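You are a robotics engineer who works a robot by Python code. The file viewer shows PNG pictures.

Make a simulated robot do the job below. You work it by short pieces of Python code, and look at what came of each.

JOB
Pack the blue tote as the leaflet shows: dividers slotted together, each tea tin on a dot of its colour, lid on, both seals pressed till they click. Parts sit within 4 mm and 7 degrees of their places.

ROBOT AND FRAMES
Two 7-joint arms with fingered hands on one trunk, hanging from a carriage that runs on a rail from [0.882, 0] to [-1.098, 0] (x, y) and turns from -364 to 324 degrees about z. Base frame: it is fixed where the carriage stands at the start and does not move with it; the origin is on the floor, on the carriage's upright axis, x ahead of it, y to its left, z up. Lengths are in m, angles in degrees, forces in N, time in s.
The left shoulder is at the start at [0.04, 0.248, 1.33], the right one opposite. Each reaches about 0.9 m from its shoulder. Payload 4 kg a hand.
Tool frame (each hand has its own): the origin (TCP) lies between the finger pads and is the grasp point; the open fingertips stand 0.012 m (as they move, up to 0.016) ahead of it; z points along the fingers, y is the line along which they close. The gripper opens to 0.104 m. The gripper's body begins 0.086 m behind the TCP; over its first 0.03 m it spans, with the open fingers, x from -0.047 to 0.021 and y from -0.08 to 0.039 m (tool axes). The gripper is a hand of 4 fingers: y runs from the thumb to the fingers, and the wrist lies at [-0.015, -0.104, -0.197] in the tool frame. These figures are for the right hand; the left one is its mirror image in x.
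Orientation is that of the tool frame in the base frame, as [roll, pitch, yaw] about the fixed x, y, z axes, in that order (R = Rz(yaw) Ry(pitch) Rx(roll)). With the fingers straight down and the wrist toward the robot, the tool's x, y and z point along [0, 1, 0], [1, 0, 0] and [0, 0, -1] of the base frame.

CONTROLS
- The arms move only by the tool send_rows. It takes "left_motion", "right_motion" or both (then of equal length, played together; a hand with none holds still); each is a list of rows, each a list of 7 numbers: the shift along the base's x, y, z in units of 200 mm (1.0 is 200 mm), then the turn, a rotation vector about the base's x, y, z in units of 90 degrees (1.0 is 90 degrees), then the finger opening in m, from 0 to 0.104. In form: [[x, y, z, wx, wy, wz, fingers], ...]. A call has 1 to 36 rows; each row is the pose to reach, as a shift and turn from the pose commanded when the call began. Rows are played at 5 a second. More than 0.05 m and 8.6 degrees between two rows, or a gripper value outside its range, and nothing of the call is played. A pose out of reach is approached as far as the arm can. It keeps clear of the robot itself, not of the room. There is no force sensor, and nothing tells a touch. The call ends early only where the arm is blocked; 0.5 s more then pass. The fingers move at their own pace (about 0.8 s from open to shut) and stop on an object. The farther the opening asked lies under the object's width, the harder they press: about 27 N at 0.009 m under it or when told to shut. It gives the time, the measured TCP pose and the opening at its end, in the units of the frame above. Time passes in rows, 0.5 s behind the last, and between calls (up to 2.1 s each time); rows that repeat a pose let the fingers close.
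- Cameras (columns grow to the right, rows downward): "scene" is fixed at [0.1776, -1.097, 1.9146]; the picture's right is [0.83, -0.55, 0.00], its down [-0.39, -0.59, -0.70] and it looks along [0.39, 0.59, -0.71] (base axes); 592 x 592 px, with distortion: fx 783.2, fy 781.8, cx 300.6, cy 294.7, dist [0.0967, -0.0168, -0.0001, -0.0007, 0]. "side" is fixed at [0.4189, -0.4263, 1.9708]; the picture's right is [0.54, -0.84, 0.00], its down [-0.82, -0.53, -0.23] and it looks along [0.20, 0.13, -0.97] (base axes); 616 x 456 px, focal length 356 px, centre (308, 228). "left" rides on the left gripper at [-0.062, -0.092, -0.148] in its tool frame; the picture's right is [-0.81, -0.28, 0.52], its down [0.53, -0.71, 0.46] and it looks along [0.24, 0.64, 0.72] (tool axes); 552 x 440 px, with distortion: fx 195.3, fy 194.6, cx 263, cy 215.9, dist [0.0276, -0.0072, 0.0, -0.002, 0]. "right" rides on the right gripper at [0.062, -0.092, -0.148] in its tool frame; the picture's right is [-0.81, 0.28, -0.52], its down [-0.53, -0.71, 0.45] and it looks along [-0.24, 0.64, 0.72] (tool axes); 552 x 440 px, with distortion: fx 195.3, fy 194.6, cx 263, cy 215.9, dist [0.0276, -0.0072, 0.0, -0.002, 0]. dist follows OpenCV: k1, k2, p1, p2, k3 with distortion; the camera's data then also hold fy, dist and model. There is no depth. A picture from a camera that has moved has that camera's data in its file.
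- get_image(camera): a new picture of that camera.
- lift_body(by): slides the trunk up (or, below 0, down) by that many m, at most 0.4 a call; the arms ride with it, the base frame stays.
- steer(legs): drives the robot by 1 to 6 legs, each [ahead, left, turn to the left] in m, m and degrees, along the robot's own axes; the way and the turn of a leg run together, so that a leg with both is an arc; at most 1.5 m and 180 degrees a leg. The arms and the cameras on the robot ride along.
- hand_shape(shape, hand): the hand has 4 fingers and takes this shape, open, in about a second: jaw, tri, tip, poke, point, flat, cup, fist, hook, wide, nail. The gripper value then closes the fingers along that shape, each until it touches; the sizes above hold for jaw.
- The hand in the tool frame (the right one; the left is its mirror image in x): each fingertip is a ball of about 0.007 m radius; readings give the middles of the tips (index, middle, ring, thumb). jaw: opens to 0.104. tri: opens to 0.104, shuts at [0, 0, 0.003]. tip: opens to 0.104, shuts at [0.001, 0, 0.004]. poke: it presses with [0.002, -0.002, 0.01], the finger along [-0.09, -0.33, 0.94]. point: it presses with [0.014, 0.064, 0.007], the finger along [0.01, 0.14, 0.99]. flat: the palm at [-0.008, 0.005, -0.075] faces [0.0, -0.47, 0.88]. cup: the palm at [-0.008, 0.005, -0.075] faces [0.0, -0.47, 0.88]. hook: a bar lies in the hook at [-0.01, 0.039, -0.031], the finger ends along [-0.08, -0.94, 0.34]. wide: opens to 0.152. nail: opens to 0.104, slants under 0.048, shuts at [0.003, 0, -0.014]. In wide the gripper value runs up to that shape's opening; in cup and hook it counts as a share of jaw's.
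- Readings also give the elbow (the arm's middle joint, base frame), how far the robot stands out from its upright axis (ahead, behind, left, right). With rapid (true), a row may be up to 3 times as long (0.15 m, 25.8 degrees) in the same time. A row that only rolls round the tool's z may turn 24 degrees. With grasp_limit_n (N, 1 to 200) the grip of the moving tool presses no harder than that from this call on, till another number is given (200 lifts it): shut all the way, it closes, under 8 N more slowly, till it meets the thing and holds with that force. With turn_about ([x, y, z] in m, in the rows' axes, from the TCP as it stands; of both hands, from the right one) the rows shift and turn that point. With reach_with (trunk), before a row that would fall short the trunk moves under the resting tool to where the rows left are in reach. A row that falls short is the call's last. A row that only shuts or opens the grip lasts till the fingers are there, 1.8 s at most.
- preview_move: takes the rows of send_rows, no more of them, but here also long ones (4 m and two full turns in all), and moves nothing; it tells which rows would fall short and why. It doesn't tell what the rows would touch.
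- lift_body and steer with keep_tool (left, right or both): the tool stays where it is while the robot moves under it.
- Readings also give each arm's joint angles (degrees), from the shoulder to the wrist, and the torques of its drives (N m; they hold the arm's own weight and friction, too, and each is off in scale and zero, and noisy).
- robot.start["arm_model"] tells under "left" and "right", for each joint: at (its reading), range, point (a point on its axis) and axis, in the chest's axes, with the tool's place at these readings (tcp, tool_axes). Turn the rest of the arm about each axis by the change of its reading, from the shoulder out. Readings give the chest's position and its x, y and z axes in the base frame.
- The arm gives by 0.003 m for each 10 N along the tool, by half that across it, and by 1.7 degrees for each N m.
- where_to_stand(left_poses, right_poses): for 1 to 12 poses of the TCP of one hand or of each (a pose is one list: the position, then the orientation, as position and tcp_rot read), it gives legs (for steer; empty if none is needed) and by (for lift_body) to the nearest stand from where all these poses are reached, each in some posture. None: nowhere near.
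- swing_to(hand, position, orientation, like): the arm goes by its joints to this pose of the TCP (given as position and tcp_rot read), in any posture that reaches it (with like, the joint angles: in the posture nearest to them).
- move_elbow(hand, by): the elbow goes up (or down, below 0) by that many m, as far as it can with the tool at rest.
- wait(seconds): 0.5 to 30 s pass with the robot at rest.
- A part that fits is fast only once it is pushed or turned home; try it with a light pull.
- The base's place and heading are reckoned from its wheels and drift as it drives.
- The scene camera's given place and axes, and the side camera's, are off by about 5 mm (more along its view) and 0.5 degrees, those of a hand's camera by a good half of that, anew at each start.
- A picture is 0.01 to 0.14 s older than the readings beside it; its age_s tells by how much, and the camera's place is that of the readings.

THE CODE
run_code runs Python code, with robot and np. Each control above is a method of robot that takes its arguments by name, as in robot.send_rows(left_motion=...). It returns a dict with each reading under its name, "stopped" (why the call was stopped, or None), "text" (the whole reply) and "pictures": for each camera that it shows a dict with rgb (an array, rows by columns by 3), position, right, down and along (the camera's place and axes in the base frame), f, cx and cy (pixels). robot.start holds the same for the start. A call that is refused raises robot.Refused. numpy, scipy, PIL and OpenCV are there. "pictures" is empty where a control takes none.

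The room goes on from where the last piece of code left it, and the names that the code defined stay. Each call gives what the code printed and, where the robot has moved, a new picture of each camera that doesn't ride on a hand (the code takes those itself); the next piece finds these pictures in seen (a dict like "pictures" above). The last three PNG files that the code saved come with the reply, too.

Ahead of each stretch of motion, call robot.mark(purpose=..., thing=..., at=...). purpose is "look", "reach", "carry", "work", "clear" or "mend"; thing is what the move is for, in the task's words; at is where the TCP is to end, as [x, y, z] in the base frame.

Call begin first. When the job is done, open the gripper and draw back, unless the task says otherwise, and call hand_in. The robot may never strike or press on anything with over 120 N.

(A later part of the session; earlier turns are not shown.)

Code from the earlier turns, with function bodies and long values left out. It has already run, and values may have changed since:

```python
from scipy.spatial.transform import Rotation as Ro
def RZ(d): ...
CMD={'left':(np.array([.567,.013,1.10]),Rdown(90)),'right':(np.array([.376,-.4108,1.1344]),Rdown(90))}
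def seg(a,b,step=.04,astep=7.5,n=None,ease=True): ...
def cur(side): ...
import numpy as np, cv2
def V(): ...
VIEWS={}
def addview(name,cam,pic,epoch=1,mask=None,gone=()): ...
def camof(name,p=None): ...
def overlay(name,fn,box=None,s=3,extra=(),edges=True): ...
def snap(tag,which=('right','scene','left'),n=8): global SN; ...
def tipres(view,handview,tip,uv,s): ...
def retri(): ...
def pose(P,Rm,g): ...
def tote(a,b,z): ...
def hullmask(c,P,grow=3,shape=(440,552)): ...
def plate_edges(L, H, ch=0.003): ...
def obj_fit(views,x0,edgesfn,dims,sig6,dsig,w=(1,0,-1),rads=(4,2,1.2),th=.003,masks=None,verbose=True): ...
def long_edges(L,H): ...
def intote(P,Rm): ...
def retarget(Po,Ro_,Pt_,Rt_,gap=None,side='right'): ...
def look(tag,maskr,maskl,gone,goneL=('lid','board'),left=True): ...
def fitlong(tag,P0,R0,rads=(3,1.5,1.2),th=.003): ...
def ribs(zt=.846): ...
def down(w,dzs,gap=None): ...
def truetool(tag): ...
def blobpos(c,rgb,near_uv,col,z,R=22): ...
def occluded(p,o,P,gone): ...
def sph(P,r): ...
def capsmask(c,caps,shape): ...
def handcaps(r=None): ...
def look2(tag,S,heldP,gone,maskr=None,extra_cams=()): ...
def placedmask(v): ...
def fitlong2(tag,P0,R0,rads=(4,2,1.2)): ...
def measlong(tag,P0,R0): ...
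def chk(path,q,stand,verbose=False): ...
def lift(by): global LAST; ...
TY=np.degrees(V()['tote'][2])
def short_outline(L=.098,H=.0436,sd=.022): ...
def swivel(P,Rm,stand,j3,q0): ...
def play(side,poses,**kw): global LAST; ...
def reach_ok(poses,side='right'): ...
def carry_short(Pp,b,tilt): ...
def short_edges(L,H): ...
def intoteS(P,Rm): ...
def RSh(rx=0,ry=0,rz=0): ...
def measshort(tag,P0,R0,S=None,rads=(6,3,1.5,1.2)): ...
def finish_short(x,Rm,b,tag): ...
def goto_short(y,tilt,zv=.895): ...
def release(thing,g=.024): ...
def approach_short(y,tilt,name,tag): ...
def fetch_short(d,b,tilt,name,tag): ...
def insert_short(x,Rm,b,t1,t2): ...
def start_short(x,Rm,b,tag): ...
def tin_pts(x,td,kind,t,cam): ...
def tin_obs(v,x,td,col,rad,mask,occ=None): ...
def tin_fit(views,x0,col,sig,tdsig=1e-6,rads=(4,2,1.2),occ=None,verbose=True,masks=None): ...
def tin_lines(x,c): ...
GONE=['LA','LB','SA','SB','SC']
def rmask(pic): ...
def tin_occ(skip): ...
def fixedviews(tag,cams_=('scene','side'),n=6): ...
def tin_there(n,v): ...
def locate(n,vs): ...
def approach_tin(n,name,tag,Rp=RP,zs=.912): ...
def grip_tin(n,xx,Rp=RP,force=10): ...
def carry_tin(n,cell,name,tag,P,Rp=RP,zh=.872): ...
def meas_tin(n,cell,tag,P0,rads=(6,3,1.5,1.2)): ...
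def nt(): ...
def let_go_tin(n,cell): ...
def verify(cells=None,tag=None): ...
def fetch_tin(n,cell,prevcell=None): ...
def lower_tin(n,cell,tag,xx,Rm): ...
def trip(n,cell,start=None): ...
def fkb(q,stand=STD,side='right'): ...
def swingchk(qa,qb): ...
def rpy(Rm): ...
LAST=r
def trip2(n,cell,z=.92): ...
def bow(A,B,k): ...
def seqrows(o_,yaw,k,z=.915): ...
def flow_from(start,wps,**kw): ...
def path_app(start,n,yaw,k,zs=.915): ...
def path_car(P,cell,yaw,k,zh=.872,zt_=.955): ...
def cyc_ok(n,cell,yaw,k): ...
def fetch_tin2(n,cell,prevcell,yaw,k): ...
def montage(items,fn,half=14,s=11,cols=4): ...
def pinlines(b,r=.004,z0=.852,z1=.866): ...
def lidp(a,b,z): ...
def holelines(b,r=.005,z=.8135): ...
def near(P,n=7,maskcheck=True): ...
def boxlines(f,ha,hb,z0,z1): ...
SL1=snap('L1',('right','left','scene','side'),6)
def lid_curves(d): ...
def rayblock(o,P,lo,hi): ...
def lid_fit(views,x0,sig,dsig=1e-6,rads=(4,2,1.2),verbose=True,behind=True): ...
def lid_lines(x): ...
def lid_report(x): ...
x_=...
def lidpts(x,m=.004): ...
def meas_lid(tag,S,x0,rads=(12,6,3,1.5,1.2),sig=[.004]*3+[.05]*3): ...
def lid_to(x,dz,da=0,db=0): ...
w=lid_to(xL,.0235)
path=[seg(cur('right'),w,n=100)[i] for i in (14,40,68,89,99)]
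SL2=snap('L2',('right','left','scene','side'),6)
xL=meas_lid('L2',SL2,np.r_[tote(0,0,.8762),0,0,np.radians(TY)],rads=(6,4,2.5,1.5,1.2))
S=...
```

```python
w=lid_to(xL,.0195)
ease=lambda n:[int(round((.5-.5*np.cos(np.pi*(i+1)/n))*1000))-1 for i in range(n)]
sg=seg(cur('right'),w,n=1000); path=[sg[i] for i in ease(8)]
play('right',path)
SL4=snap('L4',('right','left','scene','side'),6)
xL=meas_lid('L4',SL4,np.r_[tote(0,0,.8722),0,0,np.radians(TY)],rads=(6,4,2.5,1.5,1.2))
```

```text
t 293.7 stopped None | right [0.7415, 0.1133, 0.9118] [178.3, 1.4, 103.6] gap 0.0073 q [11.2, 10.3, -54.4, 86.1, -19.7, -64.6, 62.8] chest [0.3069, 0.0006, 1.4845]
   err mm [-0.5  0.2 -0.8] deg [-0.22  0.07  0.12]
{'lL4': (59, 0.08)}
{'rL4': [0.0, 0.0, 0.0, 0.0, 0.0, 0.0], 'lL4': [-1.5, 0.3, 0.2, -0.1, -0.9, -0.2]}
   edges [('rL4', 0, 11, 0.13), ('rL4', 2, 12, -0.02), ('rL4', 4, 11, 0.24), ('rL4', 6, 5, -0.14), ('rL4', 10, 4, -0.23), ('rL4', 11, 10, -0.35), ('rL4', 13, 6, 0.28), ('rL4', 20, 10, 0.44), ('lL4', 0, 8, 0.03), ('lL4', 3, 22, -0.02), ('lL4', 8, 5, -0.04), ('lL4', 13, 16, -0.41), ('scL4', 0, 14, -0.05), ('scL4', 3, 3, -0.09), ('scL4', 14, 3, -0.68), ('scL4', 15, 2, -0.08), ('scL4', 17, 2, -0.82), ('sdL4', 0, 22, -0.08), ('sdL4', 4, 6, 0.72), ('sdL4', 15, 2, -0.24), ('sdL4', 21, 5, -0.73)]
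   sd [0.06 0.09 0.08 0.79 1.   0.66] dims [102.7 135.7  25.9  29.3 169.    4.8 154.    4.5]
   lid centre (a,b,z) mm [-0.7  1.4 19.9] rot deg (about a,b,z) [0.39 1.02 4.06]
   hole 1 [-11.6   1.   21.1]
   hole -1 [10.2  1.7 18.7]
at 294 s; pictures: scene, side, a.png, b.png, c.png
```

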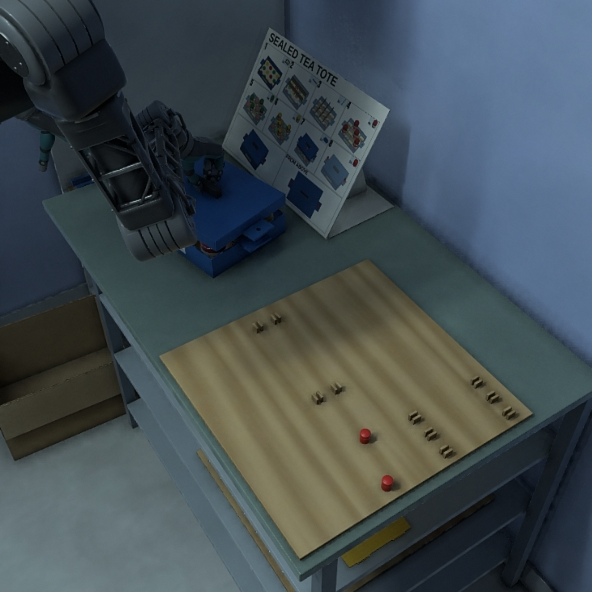

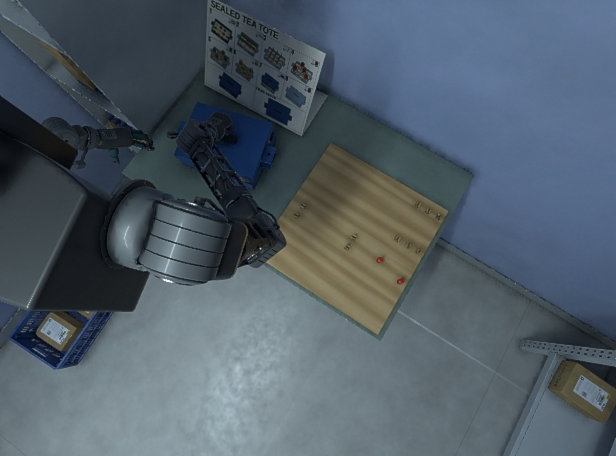

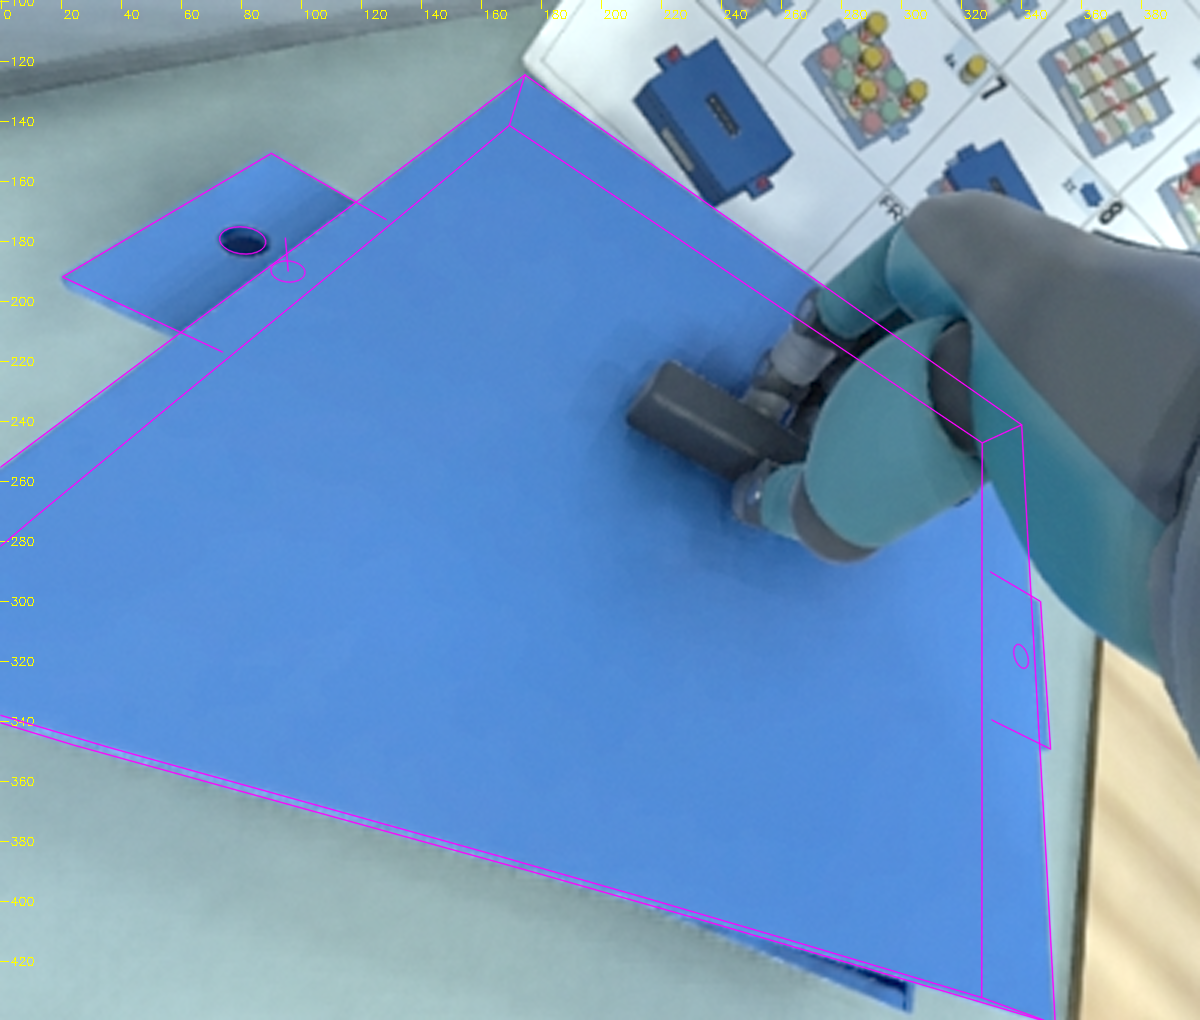

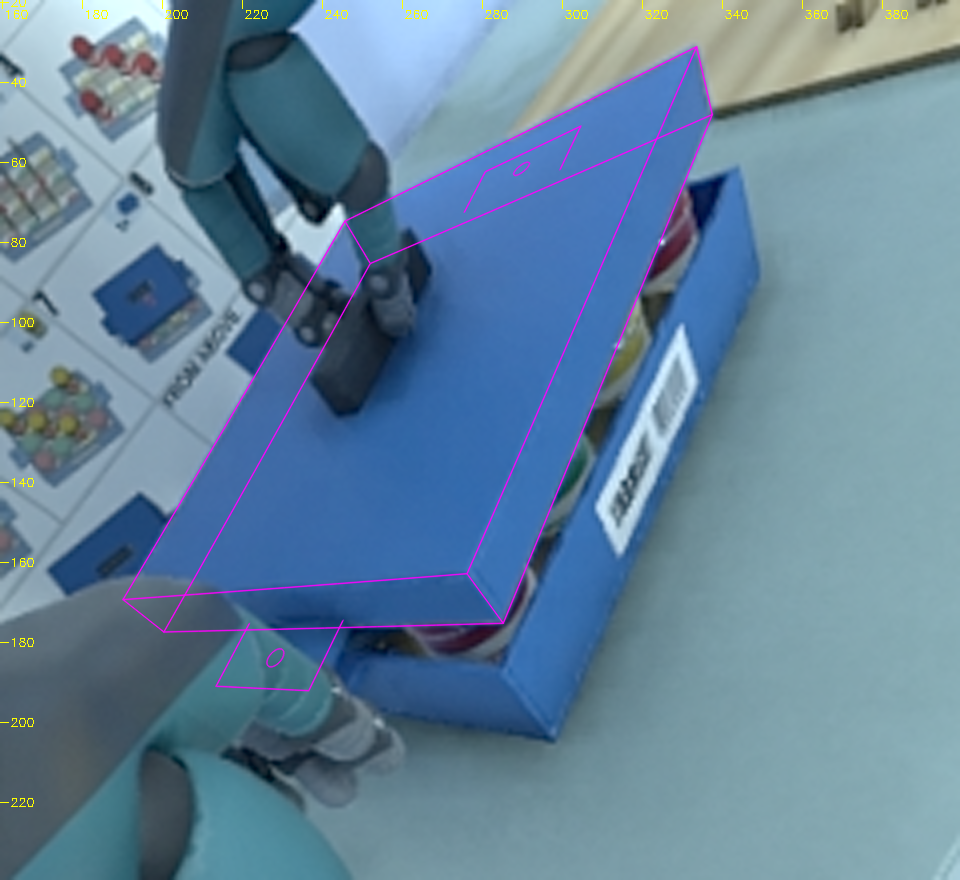

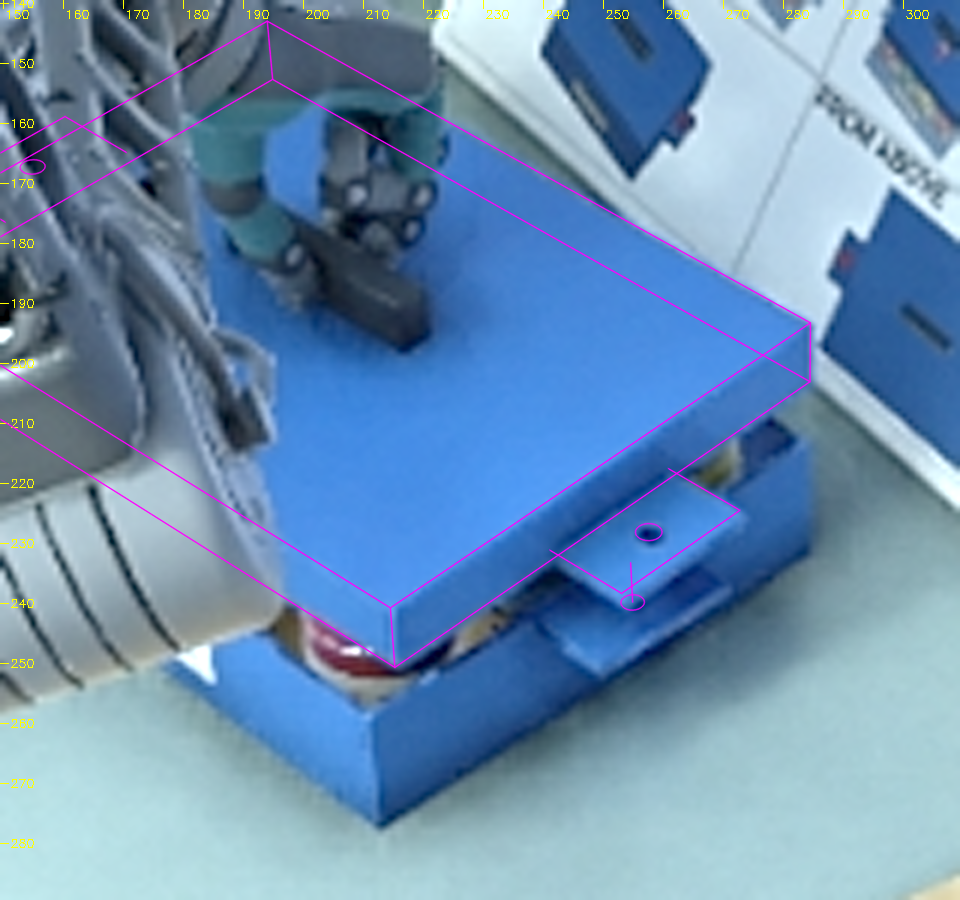

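```python
def quick_lid(x0,tag='Q'):
    pic=robot.get_image(camera='right'); pic=pic['pictures']['right'] if 'pictures' in pic else pic
    addview('r'+tag,'right',pic,1,None,gone=GONE); VIEWS['r'+tag]['hand']=rmask(pic)
    best=None
    for dy in (0,-.06,.06):
        x=lid_fit(['r'+tag],x0[:6]+[0,0,0,0,0,dy],[.002]*3+[.03,.03,.1],rads=(7,4,2,1.2),verbose=False)
        # score: hole/edge agreement
        c=camof('r'+tag); Rm=Ro.from_rotvec(x[3:6]).as_matrix(); sc=0
        for k in (2,4,11):
            kind,fn,nn,N=lid_curves(x[6:])[k]; P=fn(np.linspace(0,1,N)); 
            for sgn in (1,-1):
                uv=np.round(c.proj((P+nn*sgn*.0012)@Rm.T+x[:3])).astype(int); ok=(uv[:,0]>0)&(uv[:,0]<551)&(uv[:,1]>0)&(uv[:,1]<439); po=pic['rgb'][uv[ok,1],uv[ok,0]].astype(float)
                sc-=sgn*np.sum((po[:,2]-po[:,0])/po.sum(1)>.2)
        if best is None or sc>best[0]: best=(sc,x)
    return best[1],best[0],pic.get('age_s')
for i in range(6):
    if i: r=robot.wait(seconds=.5); LAST=r
    x2,sc_,age=quick_lid(xL); Rz_=RZ(TY).T
    print(LAST['time_s'],age,sc_,np.round(Rz_@(x2[:3]-tote(0,0,.8527))*1000,1),np.round(np.degrees(Ro.from_matrix(Rz_@Ro.from_rotvec(x2[3:6]).as_matrix()).as_rotvec()),2),LAST['right_fingertips'],LAST['right_finger_gap'])
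```

```text
293.7 0.033 38 [-0.8  1.3 19.8] [0.57 1.16 4.04] [[0.0097, 0.0109, 0.0044], [-0.0084, 0.0117, 0.0042], [-0.0258, -0.0048, -0.0661], [-0.0005, -0.0135, 0.0028]] 0.0073
294.2 0.041 38 [-0.8  1.2 19.7] [0.59 1.21 4.09] [[0.0097, 0.0109, 0.0044], [-0.0084, 0.0117, 0.0042], [-0.0258, -0.0048, -0.0661], [-0.0005, -0.0135, 0.0028]] 0.0073
294.7 0.049 38 [-0.8  1.1 19.7] [0.61 1.21 4.08] [[0.0097, 0.0109, 0.0044], [-0.0084, 0.0117, 0.0042], [-0.0258, -0.0048, -0.0661], [-0.0005, -0.0135, 0.0028]] 0.0073
295.2 0.057 38 [-0.8  1.6 19.6] [0.31 0.85 4.08] [[0.0097, 0.0109, 0.0044], [-0.0068, 0.0124, 0.0039], [-0.0258, -0.0048, -0.0661], [0.0006, -0.0128, 0.0026]] 0.0072
295.8 0.031 38 [-0.8  1.6 19.7] [0.35 0.91 4.09] [[0.0097, 0.0109, 0.0044], [-0.0068, 0.0124, 0.0039], [-0.0258, -0.0048, -0.0661], [0.0006, -0.0128, 0.0026]] 0.0072
296.3 0.039 38 [-0.8  1.7 19.7] [0.4  0.85 4.07] [[0.0097, 0.0109, 0.0044], [-0.0068, 0.0124, 0.0039], [-0.0258, -0.0048, -0.0661], [0.0006, -0.0128, 0.0026]] 0.0072
at 296 s; pictures: scene, side
```

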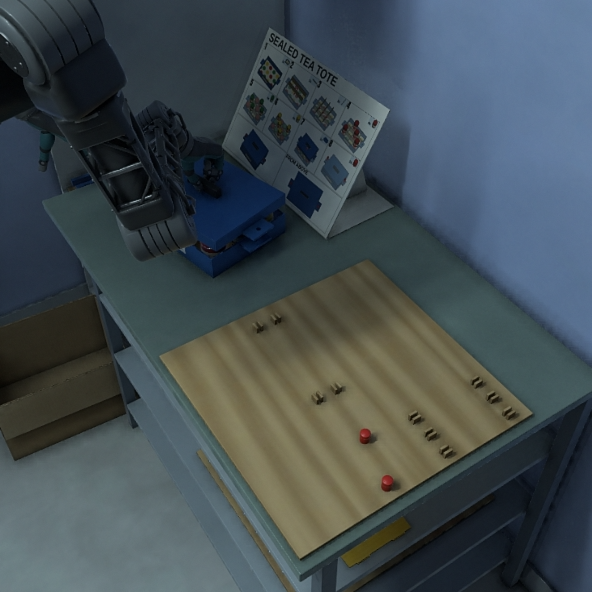

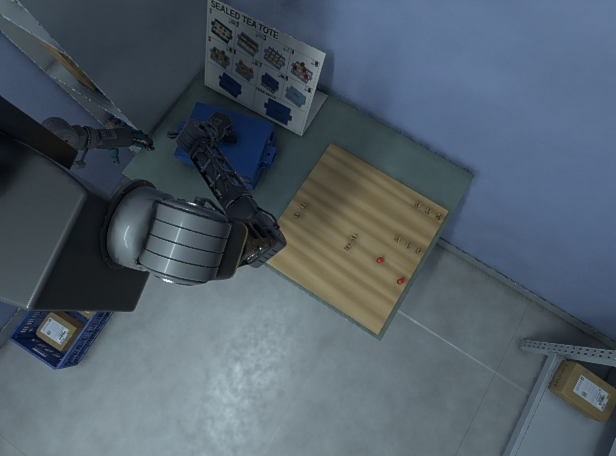

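```python
P,Rc,_=cur('right'); yw=np.degrees(np.arctan2(Rc[1,0],Rc[0,0]))-(90+TY); print(yw)
robot.mark(purpose='mend',thing='lid',at=list(map(float,P)))
P1=P+[0,0,.0045]; R1=RZ(-yw)@Rc
path=[pose(P+[0,0,.002],Rc,.007),pose(P1,Rc,.007)]+[seg(pose(P1,Rc,.007),pose(P1,R1,.007),n=1000)[i] for i in ease(5)]
r=play('right',path,grasp_limit_n=200)
def watch(n=3):
    global LAST
    for i in range(n):
        if i: LAST=robot.wait(seconds=.5)
        x2,sc_,age=quick_lid(np.r_[tote(0,0,.8527+CMD['right'][0][2]-.8925),0,0,np.radians(TY)]); Rz_=RZ(TY).T
        print(LAST['time_s'],sc_,np.round(Rz_@(x2[:3]-tote(0,0,.8527))*1000,1),np.round(np.degrees(Ro.from_matrix(Rz_@Ro.from_rotvec(x2[3:6]).as_matrix()).as_rotvec()),2),LAST['right_fingertips'],LAST['right_finger_gap'])
    return x2
x2=watch(3)
```

```text
1.8424400256730138
t 298.8 stopped None | right [0.7418, 0.1139, 0.9158] [178.4, 1.2, 101.8] gap 0.0093 q [10.9, 9.5, -54.0, 86.3, -20.6, -66.1, 63.8] chest [0.3069, 0.0006, 1.4844]
   err mm [-0.2  0.8 -1.3] deg [-0.04  0.22  0.16]
298.8 43 [-0.2 -0.1 17. ] [ 0.02 -0.9   1.86] [[0.0087, 0.0115, 0.0039], [-0.0078, 0.011, 0.0035], [-0.0254, -0.0045, -0.0652], [0.0004, -0.0162, 0.0026]] 0.0093
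299.3 43 [-0.2 -0.3 17.1] [ 0.07 -0.42  2.07] [[0.0087, 0.0115, 0.0039], [-0.008, 0.0122, 0.0052], [-0.0248, -0.0041, -0.0651], [-0.0004, -0.0146, 0.0031]] 0.0094
299.8 43 [-1.2 -2.3 17.3] [-0.07 -0.22  1.69] [[0.0077, 0.011, 0.0039], [-0.0099, 0.0114, 0.0046], [-0.0248, -0.0041, -0.0651], [-0.0006, -0.0151, 0.0024]] 0.0097
at 300 s; pictures: scene, side
```

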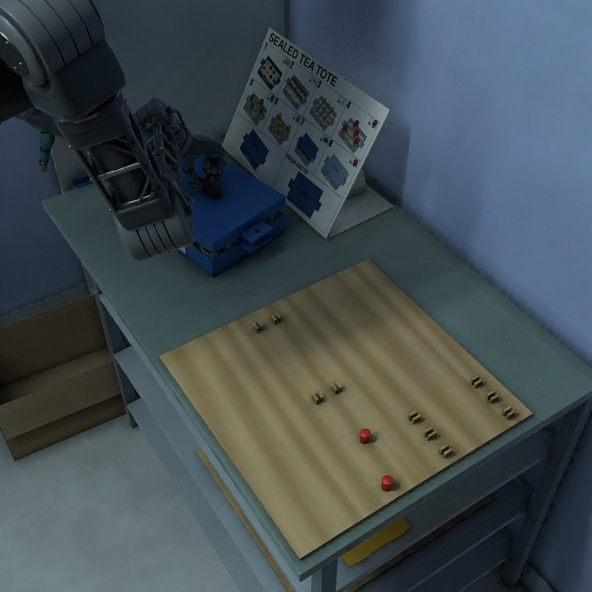

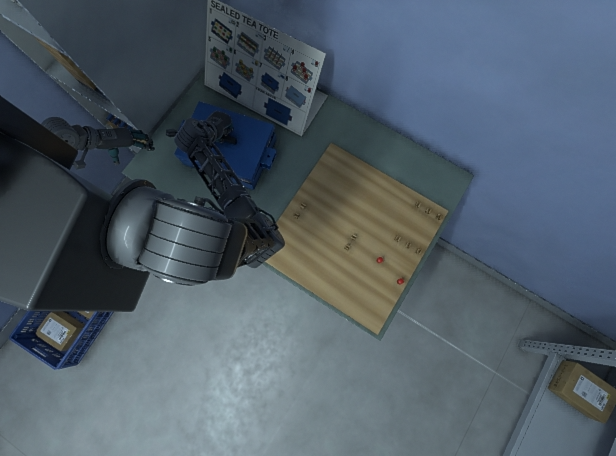

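```python
SL5=snap('L5',('right','left','scene','side'),6)
xL=meas_lid('L5',SL5,np.r_[x2[:6]],rads=(4,3,2.5,1.5,1.2))
overlay('rL5','a.png',(30,130,290,310),5,extra=lid_lines(xL)+pinlines(.154,z1=.87),edges=False)
```

```text
{'lL5': (59, 0.09)}
{'rL5': [0.0, 0.0, 0.0, 0.0, 0.0, 0.0], 'lL5': [-1.5, 0.3, 0.2, -0.1, -0.8, -0.3]}
   edges [('rL5', 0, 11, 0.27), ('rL5', 2, 15, -0.37), ('rL5', 4, 12, 0.25), ('rL5', 6, 5, -0.03), ('rL5', 11, 10, -0.09), ('rL5', 13, 7, 0.22), ('rL5', 20, 10, 0.02), ('lL5', 0, 8, 0.02), ('lL5', 3, 19, 0.1), ('lL5', 13, 17, 0.06), ('scL5', 0, 14, -0.24), ('scL5', 3, 3, 0.16), ('scL5', 14, 4, 0.14), ('scL5', 17, 2, 0.4), ('sdL5', 0, 20, -0.24), ('sdL5', 4, 5, 0.0), ('sdL5', 21, 10, -0.24)]
   sd [0.07 0.1  0.08 0.88 1.07 0.83] dims [102.7 135.7  25.9  29.3 169.    4.8 154.    4.5]
   lid centre (a,b,z) mm [-0.9 -2.4 17.5] rot deg (about a,b,z) [-0.   -0.29  1.88]
   hole 1 [-6.  -2.5 17.5]
   hole -1 [ 4.1 -2.3 17.5]
at 300 s; pictures: b.png, c.png, a.png
```

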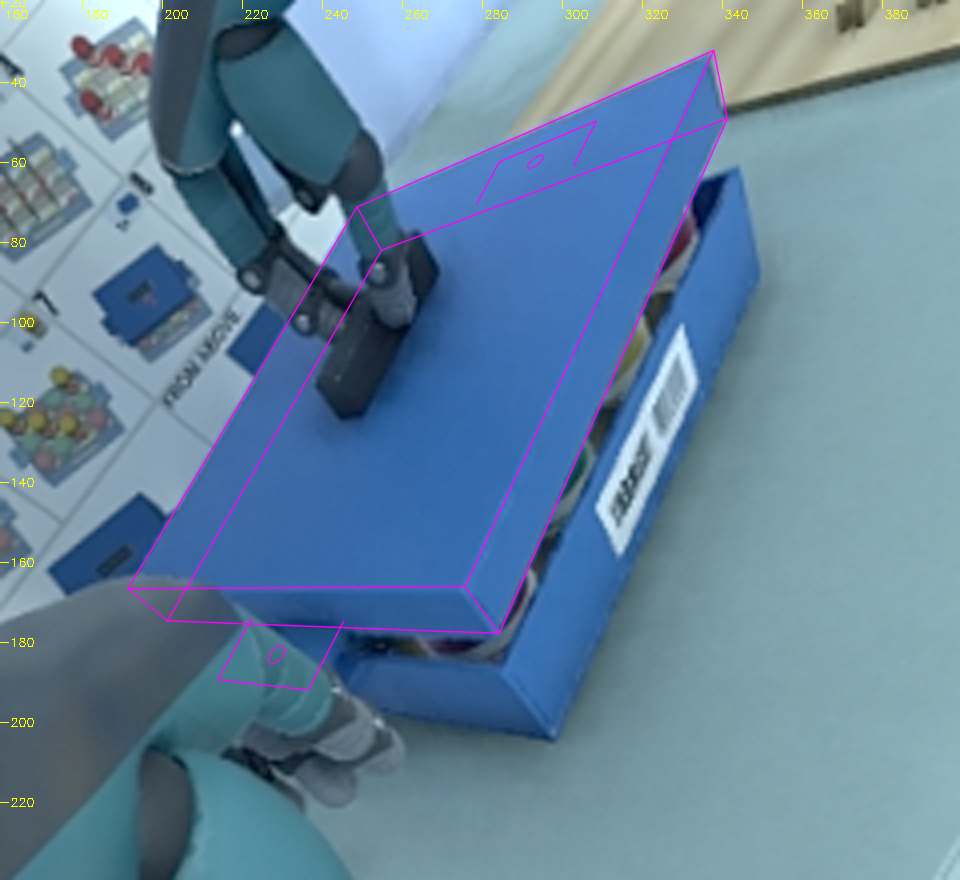

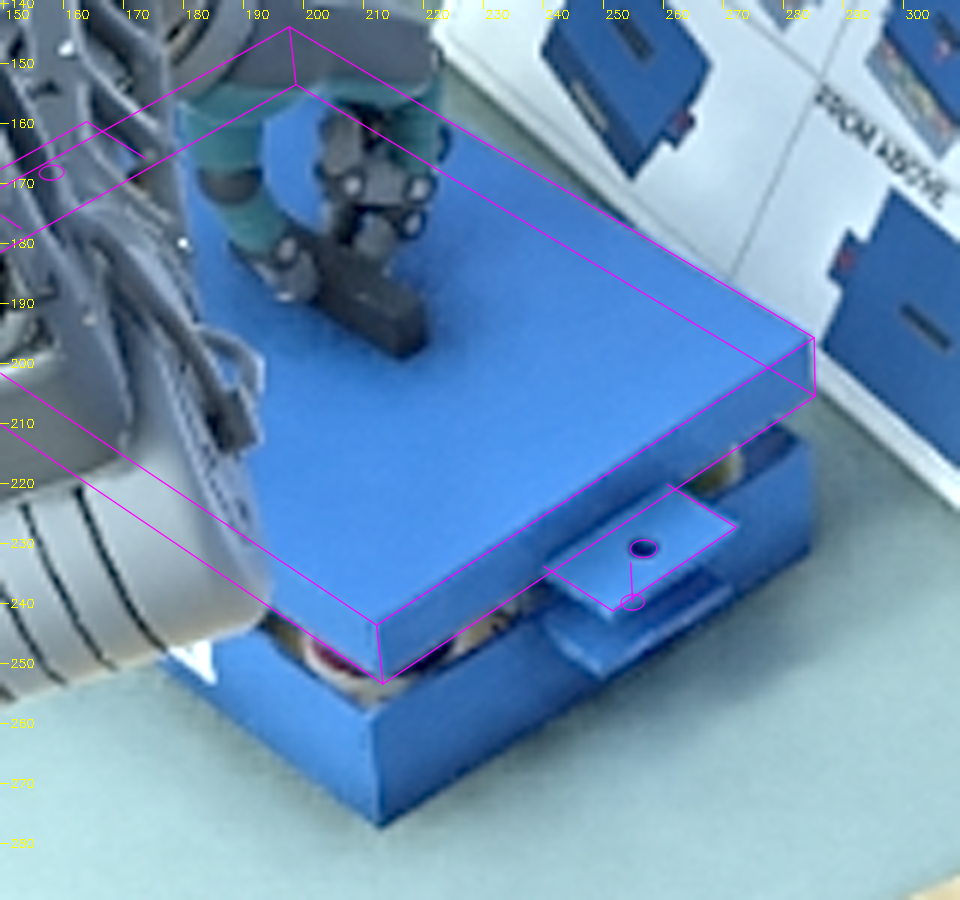

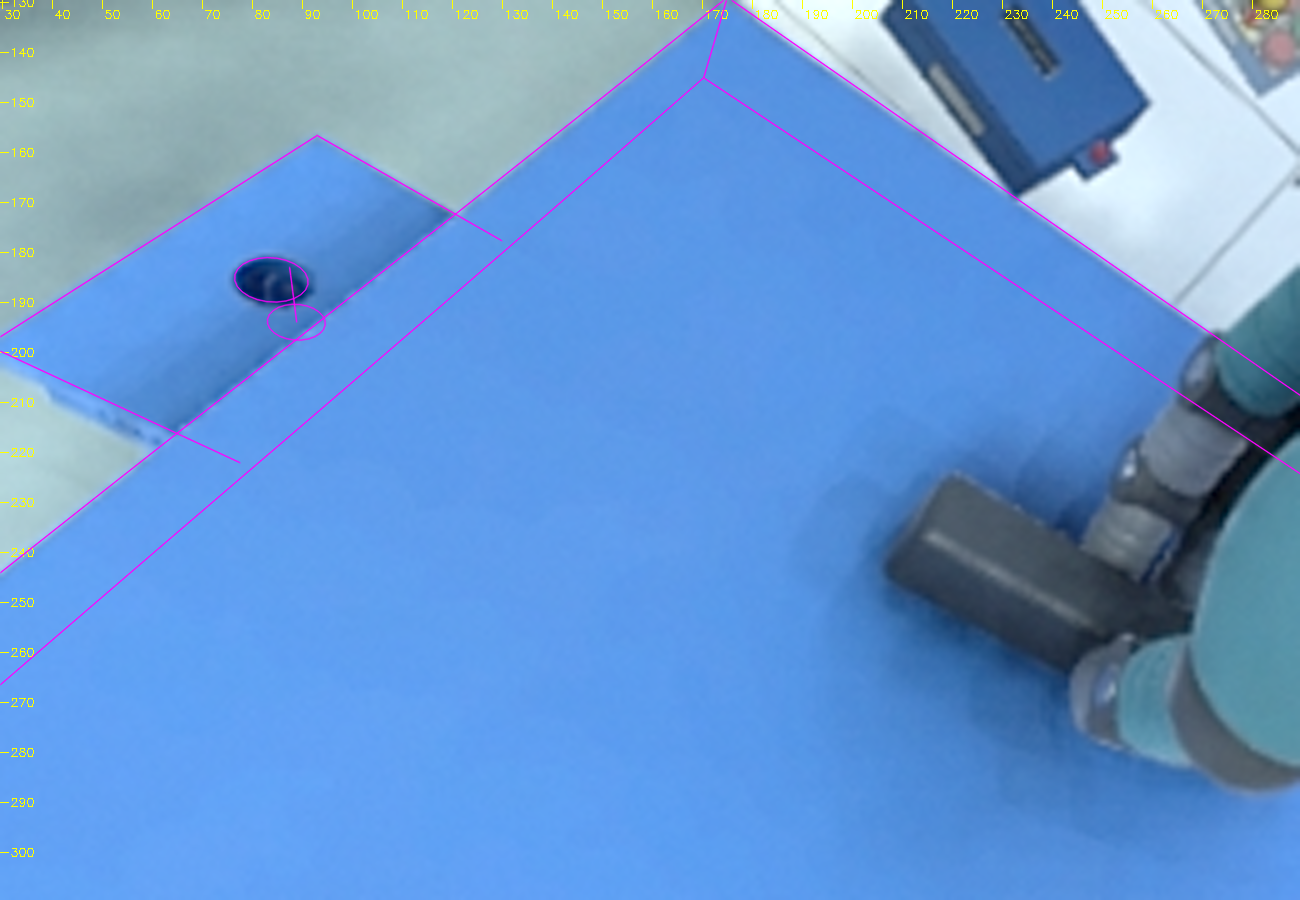

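```python
P,Rc,_=cur('right'); G_=.0039
Rl_=Ro.from_rotvec(xL[3:6]).as_matrix()
w=retarget(xL[:3],Rl_,tote(0,0,.8527+.0198),RZ(-1.88)@Rl_,gap=G_)
a_=pose(P+[0,0,.0023],Rc,G_)
path=[pose(P,Rc,G_),pose(P+[0,0,.0012],Rc,G_),a_]+[seg(a_,w,n=1000)[i] for i in ease(6)]
r=play('right',path)
def watch(n=3,dz=.02):
    global LAST
    for i in range(n):
        if i: LAST=robot.wait(seconds=.5)
        x2,sc_,age=quick_lid(np.r_[tote(0,0,.8527+dz),0,0,np.radians(TY)]); Rz_=RZ(TY).T
        print(LAST['time_s'],sc_,np.round(Rz_@(x2[:3]-tote(0,0,.8527))*1000,1),np.round(np.degrees(Ro.from_matrix(Rz_@Ro.from_rotvec(x2[3:6]).as_matrix()).as_rotvec()),2),LAST['right_fingertips'],LAST['right_finger_gap'])
    return x2
x2=watch(2)
SL6=snap('L6',('right','left','scene','side'),6)
xL=meas_lid('L6',SL6,np.r_[x2[:6]],rads=(4,3,2.5,1.5,1.2))
overlay('rL6','a.png',(30,130,290,310),5,extra=lid_lines(xL)+pinlines(.154,z1=.87),edges=False)
```

```text
t 301.8 stopped None | right [0.743, 0.1165, 0.9177] [178.4, 1.3, 99.9] gap 0.0077 q [10.9, 8.4, -53.5, 86.0, -21.6, -67.6, 65.0] chest [0.3069, 0.0006, 1.4845]
   err mm [ 0.5  0.9 -1.7] deg [-0.13  0.2   0.14]
301.8 42 [-0.3  1.4 20.2] [-0.13  0.85  2.29] [[0.0082, 0.0102, 0.004], [-0.0076, 0.0104, 0.0047], [-0.0248, -0.0041, -0.0651], [-0.0006, -0.0151, 0.0024]] 0.0077
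302.3 41 [-0.4  1.1 20. ] [-0.4   0.95  2.34] [[0.0082, 0.0102, 0.004], [-0.0076, 0.0104, 0.0047], [-0.0248, -0.0041, -0.0651], [-0.0006, -0.0151, 0.0024]] 0.0077
{'lL6': (57, 0.07)}
{'rL6': [0.0, 0.0, 0.0, 0.0, 0.0, 0.0], 'lL6': [-1.4, 0.2, 0.2, -0.0, -0.8, -0.3]}
   edges [('rL6', 0, 13, -0.04), ('rL6', 2, 17, 0.08), ('rL6', 4, 12, 0.06), ('rL6', 6, 5, -0.14), ('rL6', 10, 3, -0.39), ('rL6', 11, 10, -0.43), ('rL6', 13, 8, -0.26), ('rL6', 20, 10, -0.0), ('lL6', 0, 9, 0.14), ('lL6', 3, 20, -0.12), ('lL6', 8, 2, -0.78), ('lL6', 13, 17, -0.03), ('scL6', 0, 14, 0.02), ('scL6', 3, 4, -0.12), ('scL6', 14, 4, -0.15), ('scL6', 15, 2, -0.14), ('scL6', 17, 4, -0.26), ('sdL6', 0, 20, -0.04), ('sdL6', 4, 4, 0.16), ('sdL6', 15, 2, -0.28), ('sdL6', 21, 5, -0.42)]
   sd [0.05 0.09 0.08 0.82 0.99 0.59] dims [102.7 135.7  25.9  29.3 169.    4.8 154.    4.5]
   lid centre (a,b,z) mm [-0.4  1.1 19.8] rot deg (about a,b,z) [-0.45  0.79  2.36]
   hole 1 [-6.8  1.  18.6]
   hole -1 [ 6.   1.2 21. ]
at 302 s; pictures: scene, side, b.png, c.png, a.png
```

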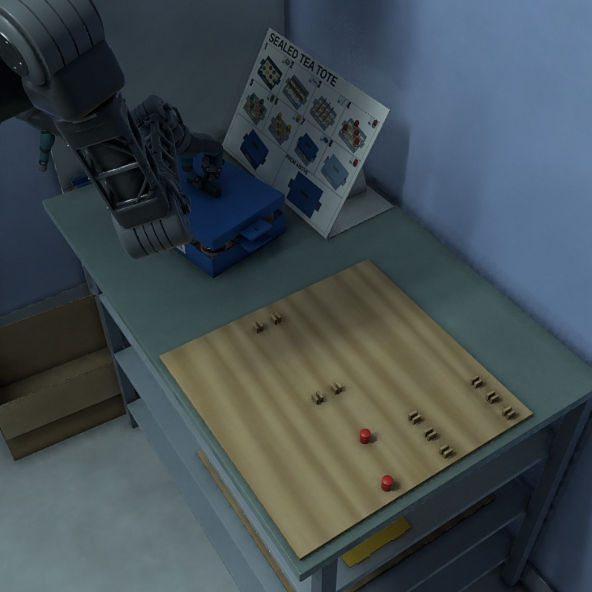

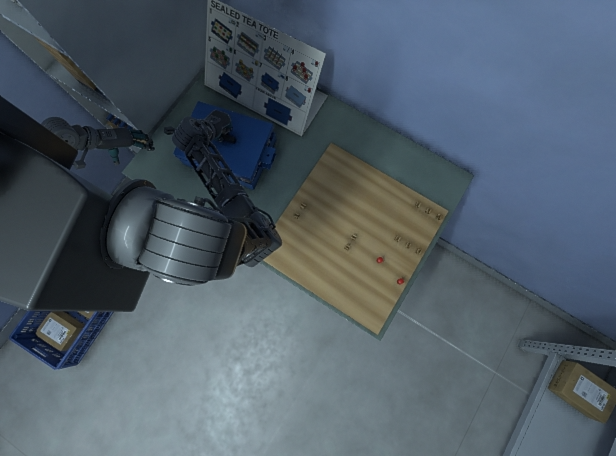

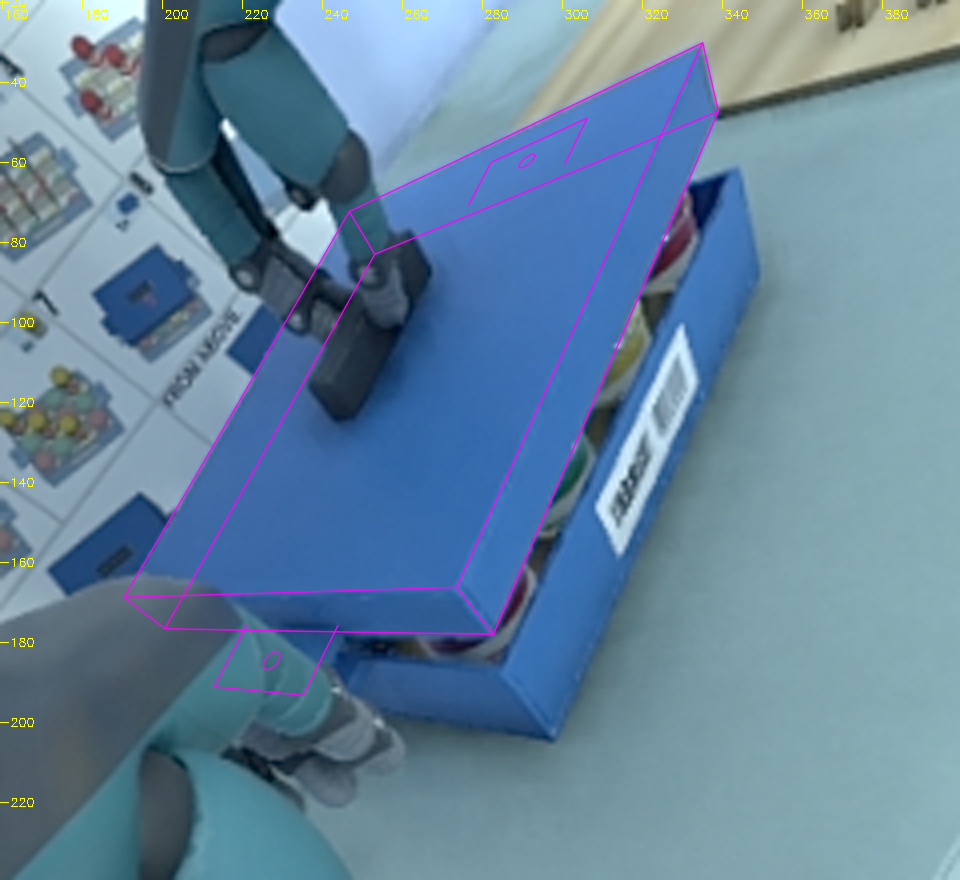

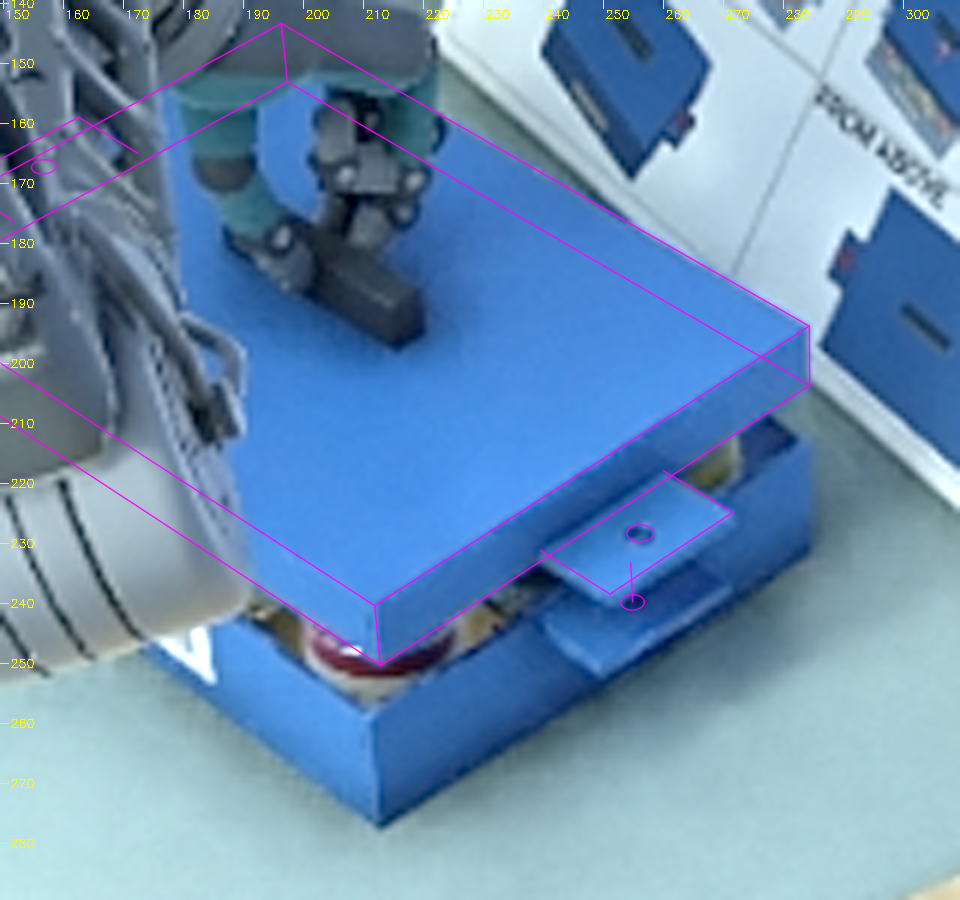

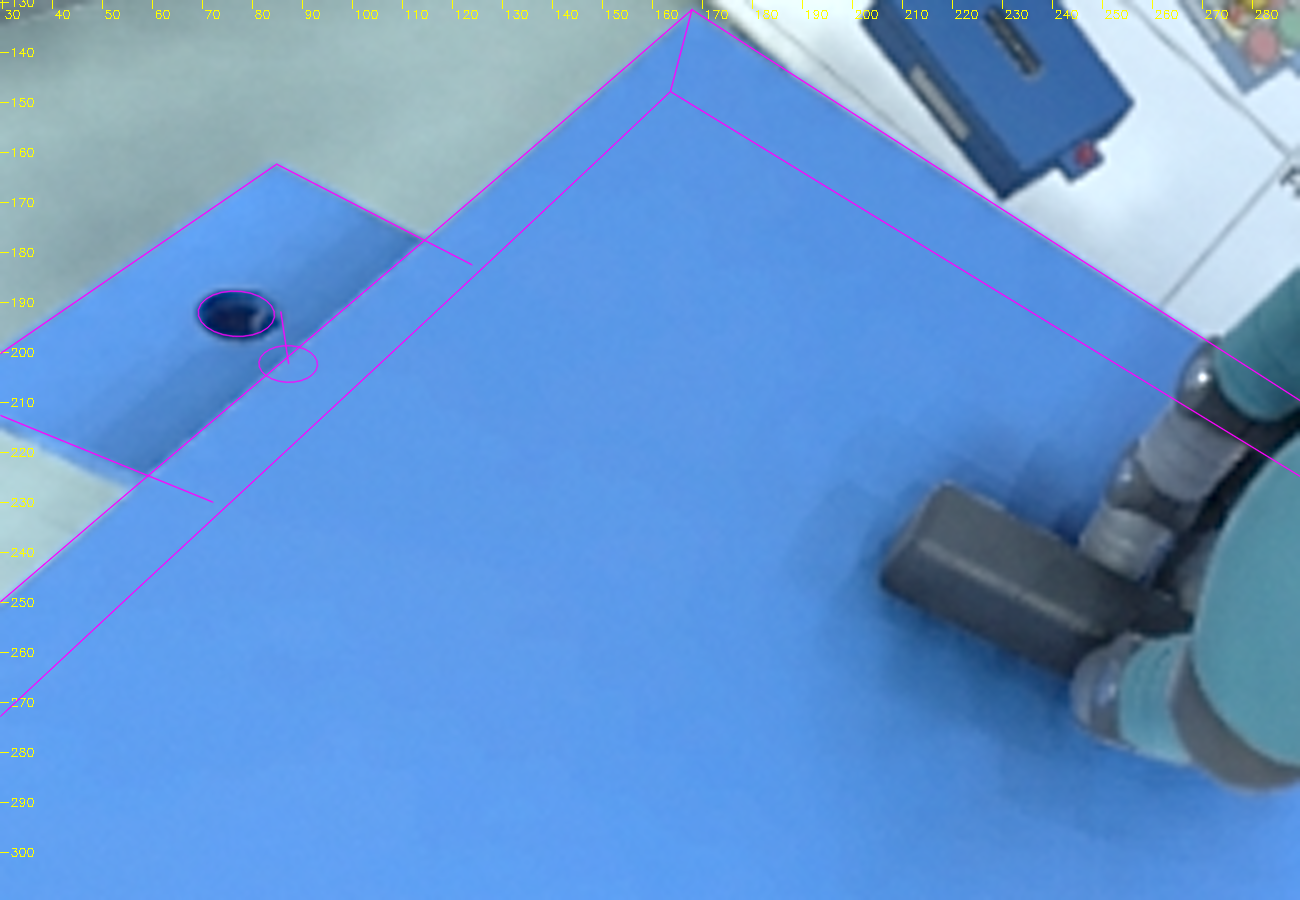

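```python
def tv(a,b,z): return RZ(TY)@np.array([a,b,z])*1e-3
P,Rc,_=cur('right')
a_=pose(P+tv(0,-1.1,-2.0),Rc,G_); b_=pose(P+tv(-3.0,-1.1,-2.0),Rc,G_)
path=seg(cur('right'),a_,n=2)+[a_]+[seg(a_,b_,n=1000)[i] for i in ease(4)]
r=play('right',path)
def lid_now(tag,x0):
    S=snap(tag,('right','left','scene','side'),6); x=meas_lid(tag,S,x0[:6],rads=(6,4,2.5,1.5,1.2))
    overlay('r'+tag,'a.png',(30,130,290,310),5,extra=lid_lines(x)+pinlines(.154,z1=.87),edges=False); return x
xL=lid_now('L7',np.r_[tote(-.0034,0,.8527+.018),0,0,np.radians(TY+1.3)])
```

```text
t 303.8 stopped None | right [0.7395, 0.1137, 0.9171] [178.4, 1.4, 99.9] gap 0.0077 q [10.5, 8.6, -53.6, 86.1, -21.8, -67.4, 65.1] chest [0.3069, 0.0006, 1.4845]
   err mm [-0.3 -0.3 -0.3] deg [-0.23  0.18  0.14]
{'lL7': (58, 0.07)}
{'rL7': [0.0, 0.0, 0.0, 0.0, 0.0, 0.0], 'lL7': [-1.4, 0.0, 0.2, -0.0, -0.8, -0.2]}
   edges [('rL7', 0, 13, -0.01), ('rL7', 2, 20, -0.13), ('rL7', 4, 12, 0.28), ('rL7', 6, 5, -0.1), ('rL7', 10, 4, -0.43), ('rL7', 11, 10, -0.15), ('rL7', 13, 8, -0.16), ('rL7', 20, 10, -0.09), ('lL7', 0, 8, 0.13), ('lL7', 3, 15, 0.04), ('lL7', 13, 17, 0.43), ('scL7', 0, 13, -0.19), ('scL7', 3, 4, 0.07), ('scL7', 14, 3, -0.03), ('scL7', 17, 4, 0.21), ('sdL7', 0, 20, -0.21), ('sdL7', 4, 4, -0.17), ('sdL7', 21, 9, -0.01)]
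   sd [0.05 0.1  0.08 0.9  1.14 0.59] dims [102.7 135.7  25.9  29.3 169.    4.8 154.    4.5]
   lid centre (a,b,z) mm [-3.8 -1.3 18.1] rot deg (about a,b,z) [-0.11  0.9   2.21]
   hole 1 [-9.7 -1.4 17.8]
   hole -1 [ 2.2 -1.2 18.3]
at 304 s; pictures: scene, side, b.png, c.png, a.png
```

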